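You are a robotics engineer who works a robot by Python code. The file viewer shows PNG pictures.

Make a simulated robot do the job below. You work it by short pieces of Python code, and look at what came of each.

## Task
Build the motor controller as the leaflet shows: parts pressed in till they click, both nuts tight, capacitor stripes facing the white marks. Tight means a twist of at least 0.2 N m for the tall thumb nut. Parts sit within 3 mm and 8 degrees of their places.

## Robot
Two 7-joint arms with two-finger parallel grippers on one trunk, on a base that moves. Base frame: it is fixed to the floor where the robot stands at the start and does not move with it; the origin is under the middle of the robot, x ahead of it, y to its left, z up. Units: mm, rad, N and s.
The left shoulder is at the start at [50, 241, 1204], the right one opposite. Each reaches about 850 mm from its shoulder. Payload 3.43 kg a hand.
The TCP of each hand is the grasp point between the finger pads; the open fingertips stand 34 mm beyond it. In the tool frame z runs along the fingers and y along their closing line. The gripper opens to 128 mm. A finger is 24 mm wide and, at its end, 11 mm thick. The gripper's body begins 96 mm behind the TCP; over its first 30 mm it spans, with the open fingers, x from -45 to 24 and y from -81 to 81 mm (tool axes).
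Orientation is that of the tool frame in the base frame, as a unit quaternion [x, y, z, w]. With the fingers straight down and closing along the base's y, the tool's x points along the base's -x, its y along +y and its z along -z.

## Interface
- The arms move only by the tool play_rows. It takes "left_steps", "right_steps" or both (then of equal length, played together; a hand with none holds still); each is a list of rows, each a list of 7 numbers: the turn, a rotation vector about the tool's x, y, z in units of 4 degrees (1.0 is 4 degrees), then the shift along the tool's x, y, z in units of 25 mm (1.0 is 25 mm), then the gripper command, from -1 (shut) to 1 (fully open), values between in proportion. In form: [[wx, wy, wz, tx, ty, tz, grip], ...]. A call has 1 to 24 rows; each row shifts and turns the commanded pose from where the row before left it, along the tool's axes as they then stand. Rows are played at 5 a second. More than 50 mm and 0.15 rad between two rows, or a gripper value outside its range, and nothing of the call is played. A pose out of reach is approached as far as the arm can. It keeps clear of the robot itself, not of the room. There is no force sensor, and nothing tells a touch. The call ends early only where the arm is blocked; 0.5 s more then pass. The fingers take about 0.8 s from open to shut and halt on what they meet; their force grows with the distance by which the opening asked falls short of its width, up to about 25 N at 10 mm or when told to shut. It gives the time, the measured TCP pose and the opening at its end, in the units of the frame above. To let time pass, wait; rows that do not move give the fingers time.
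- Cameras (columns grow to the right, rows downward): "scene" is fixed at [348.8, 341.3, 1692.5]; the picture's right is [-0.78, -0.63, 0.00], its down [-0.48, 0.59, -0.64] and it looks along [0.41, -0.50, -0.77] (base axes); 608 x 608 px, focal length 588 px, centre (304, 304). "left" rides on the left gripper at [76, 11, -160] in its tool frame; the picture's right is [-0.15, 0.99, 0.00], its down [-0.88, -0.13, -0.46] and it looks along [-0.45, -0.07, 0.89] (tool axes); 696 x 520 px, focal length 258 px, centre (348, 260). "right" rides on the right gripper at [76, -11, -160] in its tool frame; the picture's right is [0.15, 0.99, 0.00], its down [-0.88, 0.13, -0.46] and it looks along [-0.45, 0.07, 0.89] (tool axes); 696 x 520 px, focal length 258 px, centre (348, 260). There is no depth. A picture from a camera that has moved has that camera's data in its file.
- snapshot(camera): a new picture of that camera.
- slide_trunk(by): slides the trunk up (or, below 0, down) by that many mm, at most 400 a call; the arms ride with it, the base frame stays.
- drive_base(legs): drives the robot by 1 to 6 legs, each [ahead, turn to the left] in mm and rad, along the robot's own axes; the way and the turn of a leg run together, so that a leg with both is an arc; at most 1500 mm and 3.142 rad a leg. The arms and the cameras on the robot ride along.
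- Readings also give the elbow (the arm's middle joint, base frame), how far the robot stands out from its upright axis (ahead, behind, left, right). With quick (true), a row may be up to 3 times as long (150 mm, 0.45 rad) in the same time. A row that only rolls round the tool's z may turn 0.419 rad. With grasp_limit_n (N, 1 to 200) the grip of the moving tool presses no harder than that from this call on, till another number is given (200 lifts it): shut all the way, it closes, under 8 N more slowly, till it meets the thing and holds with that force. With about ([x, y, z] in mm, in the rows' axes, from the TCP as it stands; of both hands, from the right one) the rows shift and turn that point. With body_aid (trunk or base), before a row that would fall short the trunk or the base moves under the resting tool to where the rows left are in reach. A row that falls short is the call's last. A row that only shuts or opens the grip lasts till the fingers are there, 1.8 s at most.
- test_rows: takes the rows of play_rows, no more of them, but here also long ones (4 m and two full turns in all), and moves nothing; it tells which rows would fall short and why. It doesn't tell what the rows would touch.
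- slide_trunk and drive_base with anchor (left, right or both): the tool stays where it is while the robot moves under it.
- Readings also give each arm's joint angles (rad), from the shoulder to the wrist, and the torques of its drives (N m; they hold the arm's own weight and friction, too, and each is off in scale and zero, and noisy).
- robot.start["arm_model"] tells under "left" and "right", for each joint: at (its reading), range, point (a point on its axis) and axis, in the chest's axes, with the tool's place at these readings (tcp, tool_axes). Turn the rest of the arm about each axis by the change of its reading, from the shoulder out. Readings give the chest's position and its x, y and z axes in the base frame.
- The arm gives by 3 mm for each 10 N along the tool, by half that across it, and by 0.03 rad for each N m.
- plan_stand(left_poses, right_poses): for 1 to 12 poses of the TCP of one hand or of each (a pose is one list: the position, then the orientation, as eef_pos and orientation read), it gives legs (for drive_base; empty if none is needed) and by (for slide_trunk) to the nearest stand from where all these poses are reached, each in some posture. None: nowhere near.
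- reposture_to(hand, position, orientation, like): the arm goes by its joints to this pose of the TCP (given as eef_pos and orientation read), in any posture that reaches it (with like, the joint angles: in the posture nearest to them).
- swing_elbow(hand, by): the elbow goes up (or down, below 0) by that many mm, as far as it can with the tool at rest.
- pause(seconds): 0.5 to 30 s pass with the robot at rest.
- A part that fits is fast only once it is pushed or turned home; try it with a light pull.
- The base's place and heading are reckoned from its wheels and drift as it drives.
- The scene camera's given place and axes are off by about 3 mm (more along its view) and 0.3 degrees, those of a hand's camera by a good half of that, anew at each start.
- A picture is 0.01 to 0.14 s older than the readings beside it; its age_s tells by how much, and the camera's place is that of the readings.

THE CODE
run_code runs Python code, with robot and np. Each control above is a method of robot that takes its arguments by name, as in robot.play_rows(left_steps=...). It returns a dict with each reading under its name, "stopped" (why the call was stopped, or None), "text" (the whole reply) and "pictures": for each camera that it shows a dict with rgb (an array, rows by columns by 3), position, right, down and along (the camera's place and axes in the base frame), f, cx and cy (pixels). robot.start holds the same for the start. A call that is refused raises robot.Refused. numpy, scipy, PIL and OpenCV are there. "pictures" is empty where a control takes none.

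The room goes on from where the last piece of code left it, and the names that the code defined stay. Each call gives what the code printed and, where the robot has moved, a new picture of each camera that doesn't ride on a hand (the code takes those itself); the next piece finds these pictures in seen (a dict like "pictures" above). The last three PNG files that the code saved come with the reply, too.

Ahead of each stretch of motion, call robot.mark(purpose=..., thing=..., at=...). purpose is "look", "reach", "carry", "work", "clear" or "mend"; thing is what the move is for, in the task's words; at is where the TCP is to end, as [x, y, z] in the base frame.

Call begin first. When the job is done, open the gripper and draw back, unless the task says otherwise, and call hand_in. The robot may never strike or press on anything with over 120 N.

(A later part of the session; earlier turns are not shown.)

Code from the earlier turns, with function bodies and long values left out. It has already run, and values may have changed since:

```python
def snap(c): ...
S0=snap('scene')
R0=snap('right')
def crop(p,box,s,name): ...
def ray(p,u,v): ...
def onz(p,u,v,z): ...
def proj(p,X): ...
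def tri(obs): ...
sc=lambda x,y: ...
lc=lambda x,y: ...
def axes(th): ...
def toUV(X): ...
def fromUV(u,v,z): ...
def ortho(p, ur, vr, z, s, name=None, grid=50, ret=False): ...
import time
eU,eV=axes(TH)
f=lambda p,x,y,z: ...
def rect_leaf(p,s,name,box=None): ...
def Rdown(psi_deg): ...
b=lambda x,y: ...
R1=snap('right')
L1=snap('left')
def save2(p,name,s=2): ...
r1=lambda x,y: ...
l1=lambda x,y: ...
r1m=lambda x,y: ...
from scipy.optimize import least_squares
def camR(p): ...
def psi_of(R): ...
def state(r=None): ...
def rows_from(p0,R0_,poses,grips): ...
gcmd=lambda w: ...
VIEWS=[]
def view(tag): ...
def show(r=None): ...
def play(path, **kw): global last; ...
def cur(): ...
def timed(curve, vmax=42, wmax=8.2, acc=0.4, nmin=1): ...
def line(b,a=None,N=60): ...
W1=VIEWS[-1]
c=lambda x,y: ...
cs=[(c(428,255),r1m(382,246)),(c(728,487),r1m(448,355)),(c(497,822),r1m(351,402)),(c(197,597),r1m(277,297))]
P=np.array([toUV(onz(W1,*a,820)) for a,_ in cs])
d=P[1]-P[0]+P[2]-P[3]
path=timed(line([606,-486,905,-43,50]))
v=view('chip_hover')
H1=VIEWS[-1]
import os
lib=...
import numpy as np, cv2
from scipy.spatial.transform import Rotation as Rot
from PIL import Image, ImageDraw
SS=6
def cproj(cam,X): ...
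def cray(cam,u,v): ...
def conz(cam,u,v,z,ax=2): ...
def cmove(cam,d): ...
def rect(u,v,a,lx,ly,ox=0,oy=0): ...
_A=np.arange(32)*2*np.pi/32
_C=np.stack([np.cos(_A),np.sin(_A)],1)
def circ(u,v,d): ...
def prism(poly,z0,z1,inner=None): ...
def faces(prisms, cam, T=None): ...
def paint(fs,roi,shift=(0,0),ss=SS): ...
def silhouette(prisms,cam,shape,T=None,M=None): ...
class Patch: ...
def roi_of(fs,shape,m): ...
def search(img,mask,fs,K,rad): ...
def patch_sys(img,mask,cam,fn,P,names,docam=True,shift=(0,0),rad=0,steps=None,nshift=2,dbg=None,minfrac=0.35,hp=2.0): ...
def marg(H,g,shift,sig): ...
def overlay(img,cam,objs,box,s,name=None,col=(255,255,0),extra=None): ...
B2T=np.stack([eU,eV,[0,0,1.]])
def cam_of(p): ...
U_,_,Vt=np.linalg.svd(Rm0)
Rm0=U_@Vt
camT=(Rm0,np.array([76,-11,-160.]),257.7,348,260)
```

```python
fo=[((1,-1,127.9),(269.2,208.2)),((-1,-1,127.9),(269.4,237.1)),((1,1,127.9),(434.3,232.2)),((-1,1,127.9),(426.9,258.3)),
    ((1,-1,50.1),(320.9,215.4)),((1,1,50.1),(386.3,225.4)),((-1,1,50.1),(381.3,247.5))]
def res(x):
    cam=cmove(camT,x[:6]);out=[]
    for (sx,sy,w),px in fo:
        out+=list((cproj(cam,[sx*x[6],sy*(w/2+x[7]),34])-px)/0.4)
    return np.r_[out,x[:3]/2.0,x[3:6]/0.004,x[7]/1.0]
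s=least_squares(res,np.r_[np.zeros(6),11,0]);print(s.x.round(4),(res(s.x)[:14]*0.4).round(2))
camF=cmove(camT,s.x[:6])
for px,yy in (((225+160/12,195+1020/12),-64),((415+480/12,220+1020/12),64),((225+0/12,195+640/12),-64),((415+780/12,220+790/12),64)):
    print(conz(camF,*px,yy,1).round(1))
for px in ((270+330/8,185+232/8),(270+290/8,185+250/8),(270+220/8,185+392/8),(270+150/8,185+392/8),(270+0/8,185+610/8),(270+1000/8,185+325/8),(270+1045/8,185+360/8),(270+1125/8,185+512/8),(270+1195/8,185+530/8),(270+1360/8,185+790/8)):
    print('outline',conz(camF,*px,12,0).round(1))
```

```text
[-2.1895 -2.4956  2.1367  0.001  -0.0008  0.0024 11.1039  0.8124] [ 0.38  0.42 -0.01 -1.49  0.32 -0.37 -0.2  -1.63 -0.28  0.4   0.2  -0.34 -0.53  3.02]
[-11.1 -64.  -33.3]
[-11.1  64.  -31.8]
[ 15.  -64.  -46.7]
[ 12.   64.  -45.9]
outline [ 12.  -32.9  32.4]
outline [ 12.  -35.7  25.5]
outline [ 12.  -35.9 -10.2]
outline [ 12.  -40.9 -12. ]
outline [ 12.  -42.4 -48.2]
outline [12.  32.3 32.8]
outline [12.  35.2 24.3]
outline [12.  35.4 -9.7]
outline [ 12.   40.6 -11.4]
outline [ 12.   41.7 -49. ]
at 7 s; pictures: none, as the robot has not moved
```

```python
lib2=r'''
def finger_mask(w,camF,dil=2):
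    M=np.zeros((520,696),np.uint8)
    for sy in (-1,1):
        for lv in (((34.5,11.5,7.5),(25,12.5,10.5),(-10,12.5,11)),((-9,12.5,16.5),(-50,13.5,18),(-100,14,26))):
            pts=np.array([[sx*a,sy*(w/2+t),z] for z,a,th in lv for sx in (-1,1) for t in (0,th)])
            cv2.fillConvexPoly(M,cv2.convexHull(np.round((cproj(camF,pts)-0.5)*16).astype(np.int32)),1,8,4)
    cv2.fillPoly(M,[np.array([[0,425],[70,360],[70,335],[120,288],[152,293],[570,340],[620,395],[696,465],[696,520],[0,520]],np.int32)],1)
    return cv2.dilate(M,np.ones((2*dil+1,2*dil+1),np.uint8)) if dil else M
class Obj:
    def __init__(s,name,fn,names): s.name,s.fn,s.names=name,fn,names
def o_frame(n,ty):
    def fn(P):
        u,v,a,l,w,t=P[n+'.u'],P[n+'.v'],P['B.a'],P[ty+'.li'],P[ty+'.wi'],P[ty[:3]+'T.t'] if ty[:3]+'T.t' in P else P['B.t']
        return [prism(rect(u,v,a,l+2*t,w+2*t),P['B.z'],P['B.z']+P[ty+'.h'],rect(u,v,a,l,w))]
    return Obj(n,fn,[n+'.u',n+'.v','B.a','B.z','B.t',ty+'.li',ty+'.wi',ty+'.h'])
def o_ring(n,ty):
    def fn(P):
        u,v,d=P[n+'.u'],P[n+'.v'],P[ty+'.di']
        return [prism(circ(u,v,d+2*P['B.t']),P['B.z'],P['B.z']+P[ty+'.h'],circ(u,v,d))]
    return Obj(n,fn,[n+'.u',n+'.v','B.z','B.t',ty+'.di',ty+'.h'])
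def o_box(n,ty,zn='M.z',inset=False):
    def fn(P):
        z=P[zn];o=[prism(rect(P[n+'.u'],P[n+'.v'],P[n+'.a'],P[ty+'.l'],P[ty+'.w']),z,z+P[ty+'.h'])]
        if inset: o.append(prism(rect(P[n+'.u'],P[n+'.v'],P[n+'.a'],P[ty+'I.l'],P[ty+'I.w']),z+P[ty+'.h'],z+P[ty+'.h']))
        return o
    return Obj(n,fn,[n+'.u',n+'.v',n+'.a',zn,ty+'.l',ty+'.w',ty+'.h']+([ty+'I.l',ty+'I.w'] if inset else []))
def o_cap(n,ty,zn='M.z'):
    def fn(P):
        z=P[zn];u,v,d,h,a=P[n+'.u'],P[n+'.v'],P[ty+'.d'],P[ty+'.h'],P[n+'.a']
        return [prism(circ(u,v,d),z,z+h),prism(rect(u,v,a,d*0.13,d*0.33,d*0.445),z,z+h),prism(circ(u,v,P[ty+'I.d']),z+h,z+h)]
    return Obj(n,fn,[n+'.u',n+'.v',n+'.a',zn,ty+'.d',ty+'.h',ty+'I.d'])
def o_nut(n,zn='M.z'):
    def fn(P):
        z=P[zn];u,v=P[n+'.u'],P[n+'.v'];h=P['nut.h']
        return [prism(circ(u,v,P['nutS.d']),z,z+h-P['nutH.h']),prism(circ(u,v,P['nut.d']),z+h-P['nutH.h'],z+h),prism(circ(u,v,6.5),z+h,z+h)]
    return Obj(n,fn,[n+'.u',n+'.v',zn,'nut.d','nut.h','nutS.d','nutH.h'])
def o_ind(n,zn='M.z'):
    def fn(P):
        z=P[zn];u,v=P[n+'.u'],P[n+'.v'];h=P['ind.h'];d=P['ind.d'];f=P['indF.h']
        return [prism(circ(u,v,d),z,z+f),prism(circ(u,v,P['indC.d']),z+f,z+h-f),prism(circ(u,v,d),z+h-f,z+h)]
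    return Obj(n,fn,[n+'.u',n+'.v',zn,'ind.d','ind.h','indC.d','indF.h'])
def o_fan(n,zn='M.z'):
    def fn(P):
        z=P[zn];u,v=P[n+'.u'],P[n+'.v'];h=P['fan.h']
        return [prism(rect(u,v,P[n+'.a'],P['fan.l'],P['fan.l']),z,z+h),prism(circ(u,v,36),z+h,z+h),prism(circ(u,v,P['fanH.d']),z+P['fanH.h'],z+P['fanH.h'])]
    return Obj(n,fn,[n+'.u',n+'.v',n+'.a',zn,'fan.l','fan.h','fanH.d','fanH.h'])
def o_fuse(n,zn='M.z',hold=True):
    def fn(P):
        z=P[zn];u,v,a=P[n+'.u'],P[n+'.v'],P[n+'.a'];h=P['fuse.h'];hh=P['hold.h']
        return [prism(rect(u,v,0,P['hold.l']+6,P['hold.w']+6),z,z+hh,rect(u,v,0,P['hold.l'],P['hold.w'])),prism(rect(u,v,a,P['fuse.l'],P['fuse.w']),z+hh,z+h)]
    return Obj(n,fn,[n+'.u',n+'.v',n+'.a',zn,'fuse.l','fuse.w','fuse.h','hold.l','hold.w','hold.h'])
def o_mark(n):
    return Obj(n,lambda P:[prism(rect(P[n+'.u'],P[n+'.v'],P['B.a'],P['mark.l'],P['mark.w']),P['B.z'],P['B.z'])],[n+'.u',n+'.v','B.z','mark.l','mark.w'])
def o_stud(n):
    return Obj(n,lambda P:[prism(circ(P[n+'.u'],P[n+'.v'],P['stud.d']),P['B.z'],P['B.z']+P['stud.h'])],[n+'.u',n+'.v','B.z','stud.d','stud.h'])
def o_sink(n,zn='M.z'):
    # long axis along angle a
    def fn(P):
        z=P[zn];u,v,a=P[n+'.u'],P[n+'.v'],P[n+'.a'];w=P['sink.w'];t=P['sinkB.h'];h=P['sink.h'];e=np.array([np.cos(np.radians(a)),np.sin(np.radians(a))])
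        o=[prism(rect(u,v,a,P['sink.l'],w),z,z+t)]
        for sg in (-1,1):
            c=np.array([u,v])+sg*e*P['sinkO.l']/2;o.append(prism(circ(*c,P['sinkO.d']),z+t,z+t))
        o.append(prism(rect(u,v,a,P['sinkF.l'],P['sinkF.w']),z+t,z+h))
        return o
    return Obj(n,fn,[n+'.u',n+'.v',n+'.a',zn,'sink.l','sink.w','sinkB.h','sink.h','sinkO.l','sinkO.d','sinkF.l','sinkF.w'])
def prs(o,P):
    x=o.fn(P);return x if isinstance(x,tuple) else (x,None)
def masks_for(v,objs,P):
    sil={}
    for o in objs:
        pr,T=prs(o,P);sil[o.name]=silhouette(pr,v['cam'],v['mask'].shape,T)
    tot=sum(s.astype(np.int16) for s in sil.values());k=np.ones((3,3),np.uint8)
    return lambda n:v['mask']|cv2.dilate((tot-sil[n]>0).astype(np.uint8),k,iterations=2)
def inview(v,o,P):
    pr,T=prs(o,P);X=np.r_[pr[-1][0].mean(0),pr[-1][2]]
    if T is not None: X=T[0]@X+T[1]
    if ((X-v['cam'][1])@v['cam'][0])[2]<60: return False
    q=cproj(v['cam'],X);H,W=v['mask'].shape
    return 2<q[0]<W-2 and 2<q[1]<H-2
'''
open('vl2.py','w').write(lib2);exec(lib2)
P={'B.a':0.35,'B.z':822.,'B.t':3.,'M.z':805.}
def setp(n,**k):
    for a,b_ in k.items(): P[n+'.'+a]=float(b_)
OB={}
def add(o): OB[o.name]=o
for n,ty,u,v in (('Scap1','Scap',675.5,6),('Scap2','Scap',675.5,-39.7),('Scap3','Ssm',676,-80),('Sind','SindT',613.5,-128.5)):
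    setp(n,u=u,v=v);add(o_ring(n,ty))
setp('Scap',di=31,h=5);setp('Ssm',di=23,h=5);setp('SindT',di=28.5,h=5)
for n,ty,u,v in (('Srel1','Srel',620.3,6),('Srel2','Srel',620.5,-37),('Srel3','Srel',620.7,-80.4),('Scan','ScanT',614.2,-180.3),('Schip','SchipT',674,-158),
   ('St2','St2T',568,-98.5),('St4','St4T',568,-142.5),('St3','St3T',568.2,-188.5),('Sf1','Sf',569,9.5),('Sf2','Sf',569,-15.5),('Sf3','Sf',569,-40.5),('Sf4','Sf',569,-65.5)):
    setp(n,u=u,v=v);add(o_frame(n,ty))
setp('Srel',li=18,wi=23,h=5);setp('ScanT',li=19,wi=33,h=5);setp('SchipT',li=31,wi=41,h=5);setp('St2T',li=16,wi=16,h=5);setp('St4T',li=16,wi=32,h=5);setp('St3T',li=16,wi=24,h=5);setp('Sf',li=25,wi=10,h=10)
for n,u,v in (('mk1',653,6),('mk2',653,-39.7),('mk3',657.5,-80)): setp(n,u=u,v=v);add(o_mark(n))
setp('mark',l=8,w=10)
for n,u,v in (('studL',674,-120),('studR',674,-196)): setp(n,u=u,v=v);add(o_stud(n))
setp('stud',d=5,h=26)
for n,ty,u,v,a in (('chip','chipT',606.5,-486,-44.4),('relB1','rel',569.5,-550,0),('relO','rel',611,-550,10),('relB2','rel',617,-412,67),('can','canT',750,-317,58),('t2','t2T',760,-524,30),('t3','t3T',711,-374,20),('t4','t4T',632,-305,83)):
    setp(n,u=u,v=v,a=a);add(o_box(n,ty,inset=(n=='chip')))
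setp('chipT',l=38,w=28,h=15);setp('chipTI',l=32,w=22);setp('rel',l=21,w=16,h=26);setp('canT',l=30,w=16,h=20);setp('t2T',l=14,w=14,h=23);setp('t3T',l=22,w=14,h=23);setp('t4T',l=30,w=14,h=23)
for n,ty,u,v,a in (('capA','cap',808,-377,50),('capB','cap',669,-524,-100),('capC','sm',740,-452,-165)): setp(n,u=u,v=v,a=a);add(o_cap(n,ty))
setp('cap',d=29,h=43);setp('capI',d=24);setp('sm',d=21,h=32);setp('smI',d=16)
for n,u,v in (('nutA',720,-519),('nutB',694,-450)): setp(n,u=u,v=v);add(o_nut(n))
setp('nut',d=26,h=34);setp('nutS',d=13);setp('nutH',h=14)
setp('ind',u=808,v=-313,d=27,h=25);setp('indC',d=24);setp('indF',h=4);add(o_ind('ind'))
setp('fan',u=686,v=-308,a=38,l=40,h=16);setp('fanH',d=14,h=15);add(o_fan('fan'))
for n,v in (('fY',-289),('fG',-325),('fR',-360),('fB',-396)): setp(n,u=556,v=v,a=0);add(o_fuse(n))
setp('fuse',l=24,w=8,h=30);setp('hold',l=25,w=10,h=10)
setp('sink',u=817,v=-488,a=84,l=100,w=44,h=32);setp('sinkB',h=4);setp('sinkO',l=76,d=7);setp('sinkF',l=44,w=44);add(o_sink('sink'))
MOUNT=camF
def nominal_tool(p):
    Rt=B2T@camR(p)@Rm0.T
    t1=B2T@p['position']-Rt@camT[1];t2=B2T@p['tcp']
    return Rt,(t1+t2)/2
def mkview(p,objs=None):
    Rt,tt=nominal_tool(p)
    cam=(Rt@MOUNT[0],tt+Rt@MOUNT[1])+camT[2:]
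    return dict(img=p['rgb'],cam=cam,tool=(Rt,tt),mask=finger_mask(p['w'],MOUNT),kind='right',tag=p['tag'],p=p,objs=list(objs or OB),sh={})
R1.update(tcp=np.array([558.1,106.9,1100.2]),w=127.9,tag='R1')
VW=[mkview(R1),mkview(W1),mkview(H1)]
mS=np.zeros((608,608),np.uint8);cv2.fillPoly(mS,[np.array([[392,275],[378,335],[374,368],[353,392],[352,430],[340,450],[333,490],[310,608],[608,608],[608,275]],np.int32)],1)
VW.append(dict(img=S0['rgb'],cam=cam_of(S0),mask=mS,kind='scene',tag='S0',objs=list(OB),sh={}))
mL=np.zeros((520,696),np.uint8);mL[118:165,:98]=1
VW.append(dict(img=L1['rgb'],cam=cam_of(L1),mask=mL,kind='left',tag='L1',objs=list(OB),sh={}))
for v in VW: v['cam0']=v['cam']
def ov(v,box,s,name,names=None): return overlay(v['img'],v['cam'],[OB[n].fn(P) for n in (names or v['objs']) if inview(v,OB[n],P)],box,s,name)
ov(VW[2],(240,0,620,340),4,'a.png');ov(VW[1],(60,120,590,320),3,'b.png');ov(VW[0],(0,0,430,290),3,'c.png')
```

```text
at 7 s; pictures: a.png, b.png, c.png
```

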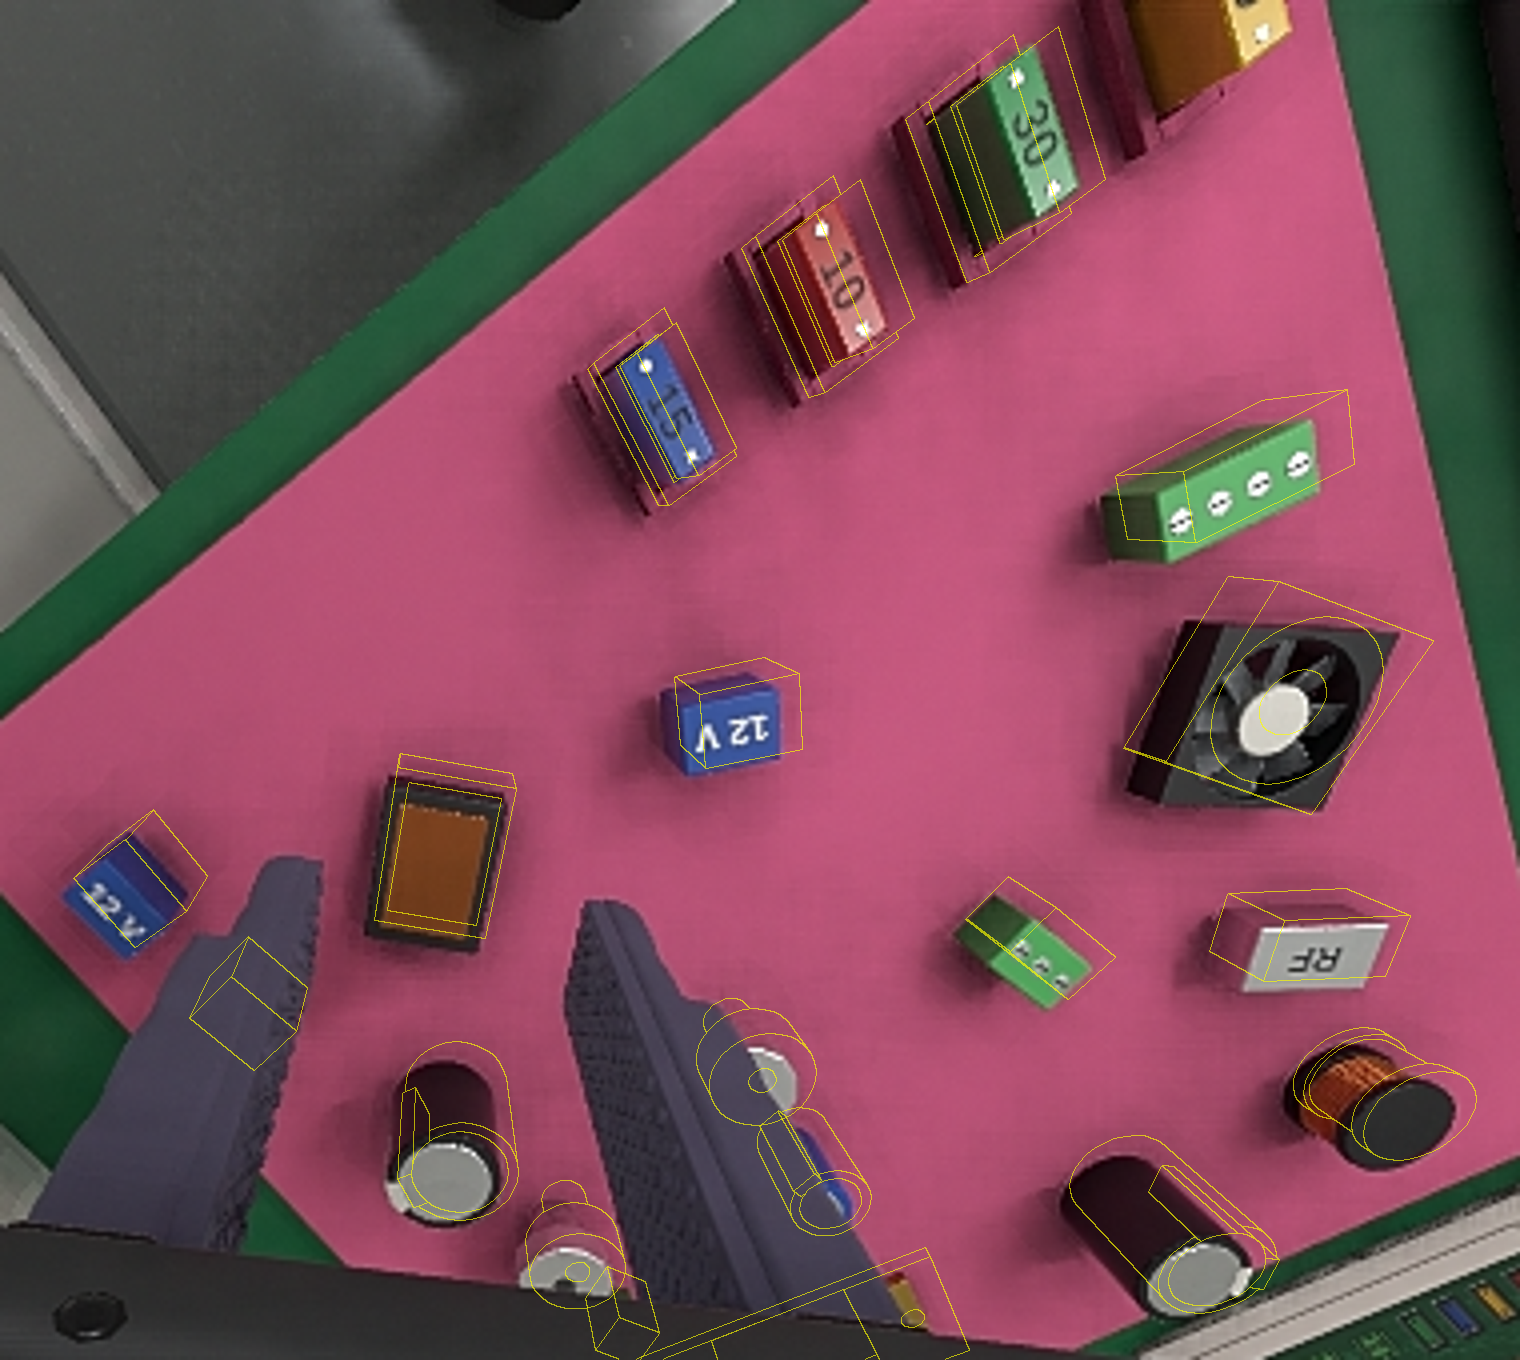

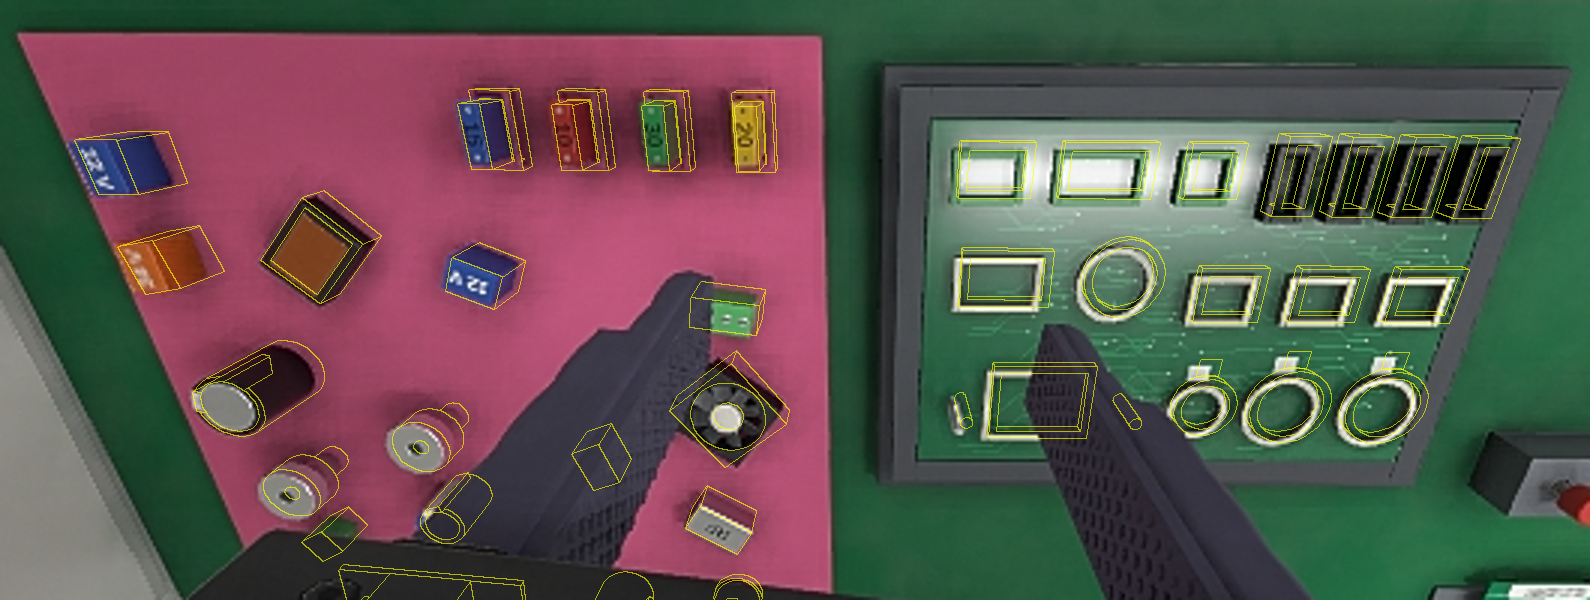

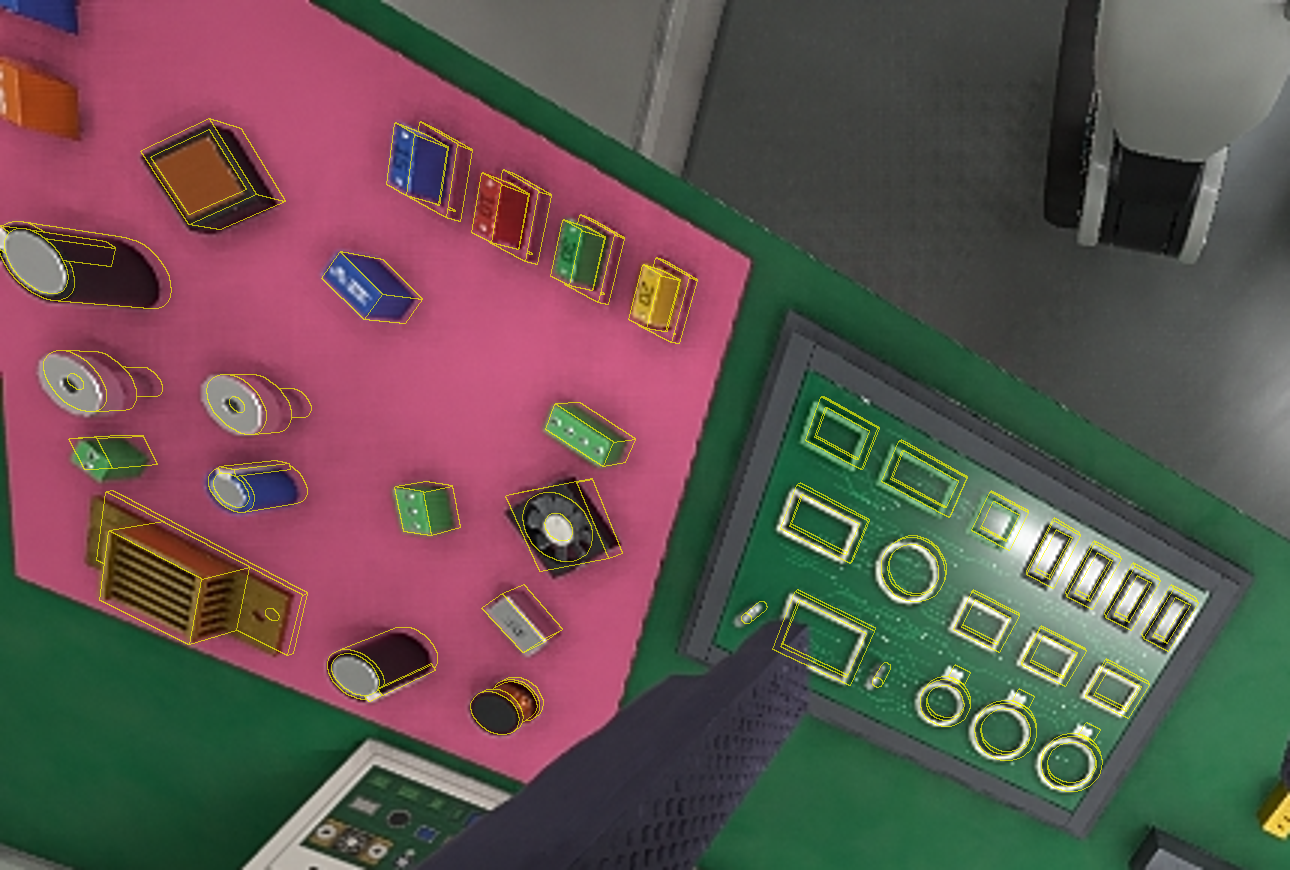

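```python
lib3=r'''
def cam_prior(v,mount):
    if v['kind']=='right':
        Rt,tt=v['tool'];return (Rt@mount[0],tt+Rt@mount[1])
    return v['cam0'][:2]
def cdiff(a,b): return np.r_[a[1]-b[1],Rot.from_matrix(a[0]@b[0].T).as_rotvec()]
def collect(v,P,free,rad=0,dbg=None,docam=True):
    objs=[OB[n] for n in v['objs']];mk=masks_for(v,objs+[OB[n] for n in v.get('occl',[])],P);out=[]
    for o in objs:
        if not inview(v,o,P): continue
        names=[n for n in o.names if free(n)]
        r=patch_sys(v['img'],mk(o.name),v['cam'],o.fn,P,names,docam=docam,rad=rad,dbg=dbg,shift=v['sh'].get(o.name,(0,0)) if v.get('keep') else (0,0))
        if r is not None: out.append((o.name,names)+r);v['sh'][o.name]=r[2]
    return out
def ba(views,free,rad=0,sig=0.15,fitmount=True,damp=3.0,verbose=True,systems=None):
    global MOUNT
    sysl=systems or [collect(v,P,free,rad) for v in views]
    names=sorted({n for s in sysl for x in s for n in x[1]});ix={n:i for i,n in enumerate(names)};n0=len(names);N=n0+6*len(views)+6
    wts={}
    for rob in range(5):
        H=np.zeros((N,N));g=np.zeros(N)
        for k,(v,s) in enumerate(zip(views,sysl)):
            ci=list(range(n0+6*k,n0+6*k+6))
            for on,nm,h,gg,sh,sg in s:
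                h2,g2=marg(h,gg,sh,sig*wts.get((k,on),1)*(1 if v['kind']=='right' else 1.5));ii=[ix[n] for n in nm]+ci
                H[np.ix_(ii,ii)]+=h2;g[ii]+=g2
            sp=np.array([0.7]*3+[0.003]*3) if v['kind']=='right' else np.array([5.]*3+[0.008]*3)
            r=cdiff(v['cam'],cam_prior(v,MOUNT));J=np.zeros((6,N));J[:,ci]=np.eye(6)
            if v['kind']=='right':
                Rt=v['tool'][0];J[:3,N-6:N-3]=-Rt;J[3:,N-3:]=-Rt
            J/=sp[:,None];H+=J.T@J;g-=J.T@(r/sp)
        r=mount_res(MOUNT);J=np.stack([(mount_res(cmove(MOUNT,np.eye(6)[i]*1e-5))-r)/1e-5 for i in range(6)],1)
        H[-6:,-6:]+=J.T@J+(0 if fitmount else 1e9*np.eye(6));g[-6:]-=J.T@r
        for n in names:
            H[ix[n],ix[n]]+=1/(damp*(3 if n.endswith('.a') else 1))**2
        d=np.linalg.solve(H,g);rs={}
        for k,(v,s) in enumerate(zip(views,sysl)):
            ci=list(range(n0+6*k,n0+6*k+6))
            for on,nm,h,gg,sh,sg in s:
                ii=[ix[n] for n in nm]+ci
                e=sh+np.linalg.solve(h[-2:,-2:]+np.eye(2)*0.5,gg[-2:]-h[-2:,:-2]@d[ii]-0.5*sh);rs[k,on]=e
                wts[k,on]=max(1,np.linalg.norm(e)/(2*sig))
    for n in names: P[n]+=d[ix[n]]
    for k,v in enumerate(views): v['cam']=cmove(v['cam'],d[n0+6*k:n0+6*k+6])
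    MOUNT=cmove(MOUNT,d[-6:]);C=np.linalg.inv(H)
    for n in names: SD[n]=np.sqrt(C[ix[n],ix[n]])
    if verbose:
        for k,v in enumerate(views):
            e={on:np.linalg.norm(x) for (kk,on),x in rs.items() if kk==k}
            if e: print(v['tag'],len(e),'med %.2f'%np.median(list(e.values())),{a:round(float(b),1) for a,b in e.items() if b>0.6},(cdiff(v['cam'],cam_prior(v,MOUNT))*[1,1,1,1e3,1e3,1e3]).round(1))
        print('mount',(cdiff(MOUNT,camT)*[1,1,1,1e3,1e3,1e3]).round(2),'max step %.2f'%np.abs(d[:n0]).max() if n0 else '')
    return sysl
def pp(*pre):
    gs={}
    for n,x in P.items():
        a,b=n.split('.')
        if not pre or a in pre: gs.setdefault(a,[]).append('%s=%.2f'%(b,x))
    print(' | '.join(a+': '+' '.join(b) for a,b in gs.items()))
'''
open('vl3.py','w').write(lib3);exec(lib3)
SD={}
FO=fo[:6]
def mount_res(cam):
    out=[]
    for (sx,sy,w),px in FO: out+=list((cproj(cam,[sx*11.1,sy*(w/2+0.5),34])-px)/0.6)
    d=cdiff(cam,camT);return np.r_[out,d[:3]/2.0,d[3:]/0.004]
setp('fan',a=52)
t0=time.time()
ba(VW,lambda n:n.split('.')[1] in 'uv' or n in('M.z','B.z'),rad=6,sig=0.5);print(time.time()-t0)
pp()
```

```text
R1 37 med 0.64 {'Scap2': 0.6, 'Sind': 0.6, 'Srel1': 1.3, 'Srel2': 0.6, 'Srel3': 0.6, 'St2': 0.6, 'St4': 0.8, 'St3': 0.8, 'Sf4': 0.8, 'mk1': 5.0, 'chip': 0.8, 'relB2': 1.7, 'can': 2.8, 't3': 0.7, 'capA': 1.8, 'nutA': 0.7, 'fan': 0.8, 'fY': 2.6, 'fG': 2.8, 'fR': 2.2, 'fB': 2.3, 'sink': 2.6} [-0.6  1.3  1.3  2.7  1.2 -0.8]
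way1 33 med 0.60 {'St4': 0.7, 'St3': 0.9, 'Sf1': 2.6, 'Sf3': 1.6, 'Sf4': 0.7, 'chip': 1.0, 'relB1': 1.4, 'relB2': 1.0, 'can': 2.7, 't4': 0.7, 'capB': 0.6, 'fan': 0.7, 'fY': 2.8, 'fG': 2.7, 'fR': 2.2, 'fB': 2.2} [-0.7  0.6  1.1  3.8  0.3  3.5]
chip_hover 14 med 0.88 {'chip': 2.3, 'relB1': 1.7, 'can': 1.8, 't4': 1.1, 'nutA': 0.8, 'fG': 2.3, 'fR': 0.9, 'fB': 1.1} [ 0.6  1.3 -0.9  7.5 -1.2  3.5]
S0 41 med 0.67 {'Scap1': 0.7, 'Scap2': 0.7, 'St2': 0.7, 'St4': 0.9, 'St3': 0.7, 'Sf1': 2.2, 'Sf2': 1.5, 'Sf3': 1.1, 'Sf4': 0.6, 'studL': 0.6, 'relB1': 1.6, 'relO': 1.0, 'relB2': 1.2, 'can': 2.4, 't2': 0.7, 'capA': 1.7, 'ind': 0.8, 'fan': 1.0, 'fY': 2.6, 'fG': 2.6, 'fR': 2.1, 'fB': 2.3, 'sink': 1.9} [-3.4  3.7  6.9  0.7  0.6  4.9]
L1 24 med 0.58 {'St4': 0.7, 'St3': 1.0, 'Sf1': 2.4, 'Sf2': 2.0, 'Sf3': 1.7, 'Sf4': 0.8, 'mk2': 4.6, 'can': 2.9, 'capA': 1.7, 'fan': 1.4, 'fY': 3.5} [-4.9  5.8  0.3 -3.9 -1.7 -2.9]
mount [-2.58 -2.31  1.51  1.76  3.95 -0.82] max step 2.04
16.937111377716064
B: a=0.35 z=821.30 t=3.00 | M: z=804.67 | Scap1: u=675.68 v=6.07 | Scap2: u=675.86 v=-39.86 | Scap3: u=676.20 v=-80.05 | Sind: u=613.59 v=-128.52 | Scap: di=31.00 h=5.00 | Ssm: di=23.00 h=5.00 | SindT: di=28.50 h=5.00 | Srel1: u=620.46 v=5.84 | Srel2: u=621.07 v=-37.51 | Srel3: u=620.92 v=-80.76 | Scan: u=614.52 v=-180.49 | Schip: u=674.55 v=-158.27 | St2: u=567.82 v=-98.83 | St4: u=567.74 v=-142.68 | St3: u=568.18 v=-188.91 | Sf1: u=568.96 v=9.73 | Sf2: u=569.42 v=-15.51 | Sf3: u=568.90 v=-40.88 | Sf4: u=569.17 v=-65.45 | Srel: li=18.00 wi=23.00 h=5.00 | ScanT: li=19.00 wi=33.00 h=5.00 | SchipT: li=31.00 wi=41.00 h=5.00 | St2T: li=16.00 wi=16.00 h=5.00 | St4T: li=16.00 wi=32.00 h=5.00 | St3T: li=16.00 wi=24.00 h=5.00 | Sf: li=25.00 wi=10.00 h=10.00 | mk1: u=653.09 v=6.08 | mk2: u=653.51 v=-39.71 | mk3: u=658.12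 v=-80.33 | mark: l=8.00 w=10.00 | studL: u=674.54 v=-120.64 | studR: u=675.24 v=-196.21 | stud: d=5.00 h=26.00 | chip: u=606.80 v=-486.15 a=-44.40 | relB1: u=569.80 v=-551.47 a=0.00 | relO: u=611.31 v=-551.40 a=10.00 | relB2: u=617.54 v=-412.63 a=67.00 | can: u=751.71 v=-316.19 a=58.00 | t2: u=762.04 v=-524.13 a=30.00 | t3: u=711.02 v=-374.23 a=20.00 | t4: u=632.20 v=-305.22 a=83.00 | chipT: l=38.00 w=28.00 h=15.00 | chipTI: l=32.00 w=22.00 | rel: l=21.00 w=16.00 h=26.00 | canT: l=30.00 w=16.00 h=20.00 | t2T: l=14.00 w=14.00 h=23.00 | t3T: l=22.00 w=14.00 h=23.00 | t4T: l=30.00 w=14.00 h=23.00 | capA: u=807.88 v=-377.44 a=50.00 | capB: u=669.19 v=-523.92 a=-100.00 | capC: u=740.83 v=-451.96 a=-165.00 | cap: d=29.00 h=43.00 | capI: d=24.00 | sm: d=21.00 h=32.00 | smI: d=16.00 | nutA: u=721.22 v=-519.44 | nutB: u=694.34 v=-450.48 | nut: d=26.00 h=34.00 | nutS: d=13.00 | nutH: h=14.00 | ind: u=808.01 v=-312.62 d=27.00 h=25.00 | indC: d=24.00 | indF: h=4.00 | fan: u=686.36 v=-307.76 a=52.00 l=40.00 h=16.00 | fanH: d=14.00 h=15.00 | fY: u=555.79 v=-288.62 a=0.00 | fG: u=556.15 v=-324.68 a=0.00 | fR: u=555.67 v=-360.00 a=0.00 | fB: u=556.09 v=-396.37 a=0.00 | fuse: l=24.00 w=8.00 h=30.00 | hold: l=25.00 w=10.00 h=10.00 | sink: u=818.04 v=-488.43 a=84.00 l=100.00 w=44.00 h=32.00 | sinkB: h=4.00 | sinkO: l=76.00 d=7.00 | sinkF: l=44.00 w=44.00
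at 7 s; pictures: none, as the robot has not moved
```

```python
lib=lib.replace("""    for nm in names:
        h=mm*""","""    Jsp=[pj(j) for j in Js]
    for nm in names:
        if nm.split('.')[-1] in ('u','v','z') and nm.split('.')[0] not in NOFAST:
            a=dict(P);a[nm]+=0.01;o=fn(a);pr2,T2=(o if isinstance(o,tuple) else (o,None));X2=np.r_[pr2[-1][0].mean(0),pr2[-1][2]]
            if T2 is not None: X2=T2[0]@X2+T2[1]
            dq=(cproj(cam,X2)-cproj(cam,X))/0.01;cols.append(Jsp[0]*dq[0]+Jsp[1]*dq[1]);continue
        h=mm*""").replace("SS=6","SS=6;NOFAST=set()")
open('vl.py','w').write(lib);exec(lib)
t0=time.time()
ba(VW,lambda n:n.split('.')[1] in 'uva' or n in('M.z','B.z'),rad=4,sig=0.5)
ba(VW,lambda n:True,rad=0,sig=0.3)
ba(VW,lambda n:True,rad=0,sig=0.2);print(time.time()-t0)
pp()
ov(VW[2],(240,0,620,340),4,'a.png');ov(VW[1],(345,135,590,290),6,'b.png');ov(VW[0],(0,0,260,260),5,'c.png')
```

```text
R1 37 med 0.22 {'Scap3': 1.1, 'Sf1': 0.9, 'can': 1.0} [-0.1  0.2  0.2  2.6  2.  -1. ]
way1 34 med 0.23 {'Sind': 1.1, 'Sf3': 2.1} [-0.5  0.8  0.3  3.   0.9  1.4]
chip_hover 14 med 0.40 {'can': 0.9, 'ind': 0.6} [-0.2  1.6 -0.4  4.8  1.8  3.5]
S0 41 med 0.26 {'Sf3': 0.7, 'relB1': 1.1, 'relO': 0.7, 'can': 1.0, 't2': 0.7} [-1.9 -0.7  1.4  1.6  0.4  5. ]
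L1 26 med 0.44 {'Schip': 0.8, 'Sf3': 0.8, 'can': 2.0, 't3': 0.9, 'capA': 0.8, 'ind': 0.6} [-0.7 -2.6  0.4  4.4  5.4 -0.5]
mount [-2.28 -2.55  2.71  0.75  0.95 -0.56] max step 5.29
R1 37 med 0.12 {} [-0.1  0.1 -0.1  2.1  2.6 -0.8]
way1 34 med 0.18 {} [-0.7  0.6 -0.1  2.8  0.3  1.2]
chip_hover 14 med 0.23 {} [-0.1  1.3  0.1  2.4  2.4  2.5]
S0 41 med 0.19 {'relB1': 0.8} [-3.4  0.1  1.8  0.8 -1.4  5. ]
L1 27 med 0.30 {'can': 0.8} [-1.2 -1.6 -0.4  2.3  3.8 -0.7]
mount [-1.89 -2.24  2.88  2.22 -1.14 -0.02] max step 4.26
R1 39 med 0.12 {} [-0.2 -0.1 -0.1  1.9  1.9 -0.8]
way1 34 med 0.12 {} [-0.7  0.4 -0.2  2.5  0.   0.5]
chip_hover 14 med 0.22 {} [0.  0.9 0.3 1.  3.  1.6]
S0 41 med 0.15 {'relB1': 0.6} [-3.7  1.3  2.3  0.2 -2.3  4.1]
L1 26 med 0.20 {'t3': 0.7} [-1.7 -0.3 -0.8  0.9  2.  -1.1]
mount [-1.86 -2.18  2.94  2.43 -1.44  0.7 ] max step 2.65
29.143460988998413
B: a=0.57 z=820.70 t=2.54 | M: z=800.81 | Scap1: u=676.48 v=3.23 | Scap2: u=676.77 v=-42.62 | Scap3: u=677.01 v=-82.53 | Sind: u=615.49 v=-130.84 | Scap: di=30.65 h=5.17 | Ssm: di=22.76 h=5.28 | SindT: di=28.63 h=4.33 | Srel1: u=621.87 v=3.09 | Srel2: u=622.21 v=-39.92 | Srel3: u=622.43 v=-82.85 | Scan: u=615.76 v=-182.51 | Schip: u=675.29 v=-160.07 | St2: u=569.50 v=-101.10 | St4: u=569.85 v=-145.02 | St3: u=570.09 v=-190.91 | Sf1: u=570.73 v=10.53 | Sf2: u=570.97 v=-15.41 | Sf3: u=571.18 v=-41.27 | Sf4: u=571.32 v=-67.36 | Srel: li=17.52 wi=23.18 h=4.29 | ScanT: li=19.12 wi=33.03 h=4.55 | SchipT: li=31.03 wi=41.02 h=3.99 | St2T: li=15.94 wi=16.40 h=5.79 | St4T: li=15.99 wi=31.52 h=5.34 | St3T: li=16.18 wi=23.96 h=5.68 | Sf: li=24.86 wi=10.17 h=9.21 | mk1: u=653.67 v=3.09 | mk2: u=654.00 v=-42.86 | mk3: u=658.73 v=-82.81 | mark: l=6.70 w=9.83 | studL: u=674.75 v=-121.66 | studR: u=675.54 v=-197.72 | stud: d=3.95 h=29.45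 | chip: u=609.50 v=-490.32 a=-44.05 | relB1: u=570.52 v=-557.36 a=2.37 | relO: u=612.28 v=-557.24 a=1.22 | relB2: u=617.01 v=-414.90 a=66.86 | can: u=752.78 v=-317.11 a=58.44 | t2: u=764.83 v=-528.44 a=27.69 | t3: u=712.83 v=-376.53 a=21.34 | t4: u=633.16 v=-307.46 a=82.08 | chipT: l=38.58 w=29.04 h=12.15 | chipTI: l=32.07 w=22.10 | rel: l=21.07 w=15.41 h=24.56 | canT: l=30.92 w=17.59 h=17.17 | t2T: l=15.42 w=13.45 h=22.43 | t3T: l=22.18 w=14.57 h=21.49 | t4T: l=29.55 w=14.28 h=22.38 | capA: u=811.83 v=-379.59 a=54.27 | capB: u=671.28 v=-528.61 a=-104.27 | capC: u=744.07 v=-456.77 a=-165.36 | cap: d=28.20 h=41.79 | capI: d=24.36 | sm: d=20.16 h=29.94 | smI: d=16.41 | nutA: u=723.82 v=-523.47 | nutB: u=696.05 v=-453.68 | nut: d=26.75 h=34.32 | nutS: d=12.03 | nutH: h=10.29 | ind: u=810.59 v=-314.66 d=27.43 h=24.68 | indC: d=23.89 | indF: h=3.05 | fan: u=688.50 v=-308.99 a=53.21 l=39.47 h=14.61 | fanH: d=15.62 h=14.21 | fY: u=553.88 v=-289.75 a=0.88 | fG: u=553.92 v=-325.57 a=0.50 | fR: u=554.35 v=-361.37 a=0.65 | fB: u=554.56 v=-397.32 a=0.59 | fuse: l=23.35 w=7.90 h=29.53 | hold: l=25.42 w=10.64 h=8.69 | sink: u=823.42 v=-496.59 a=84.94 l=99.89 w=43.81 h=29.97 | sinkB: h=3.43 | sinkO: l=74.78 d=5.72 | sinkF: l=44.23 w=44.57
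at 7 s; pictures: a.png, b.png, c.png
```

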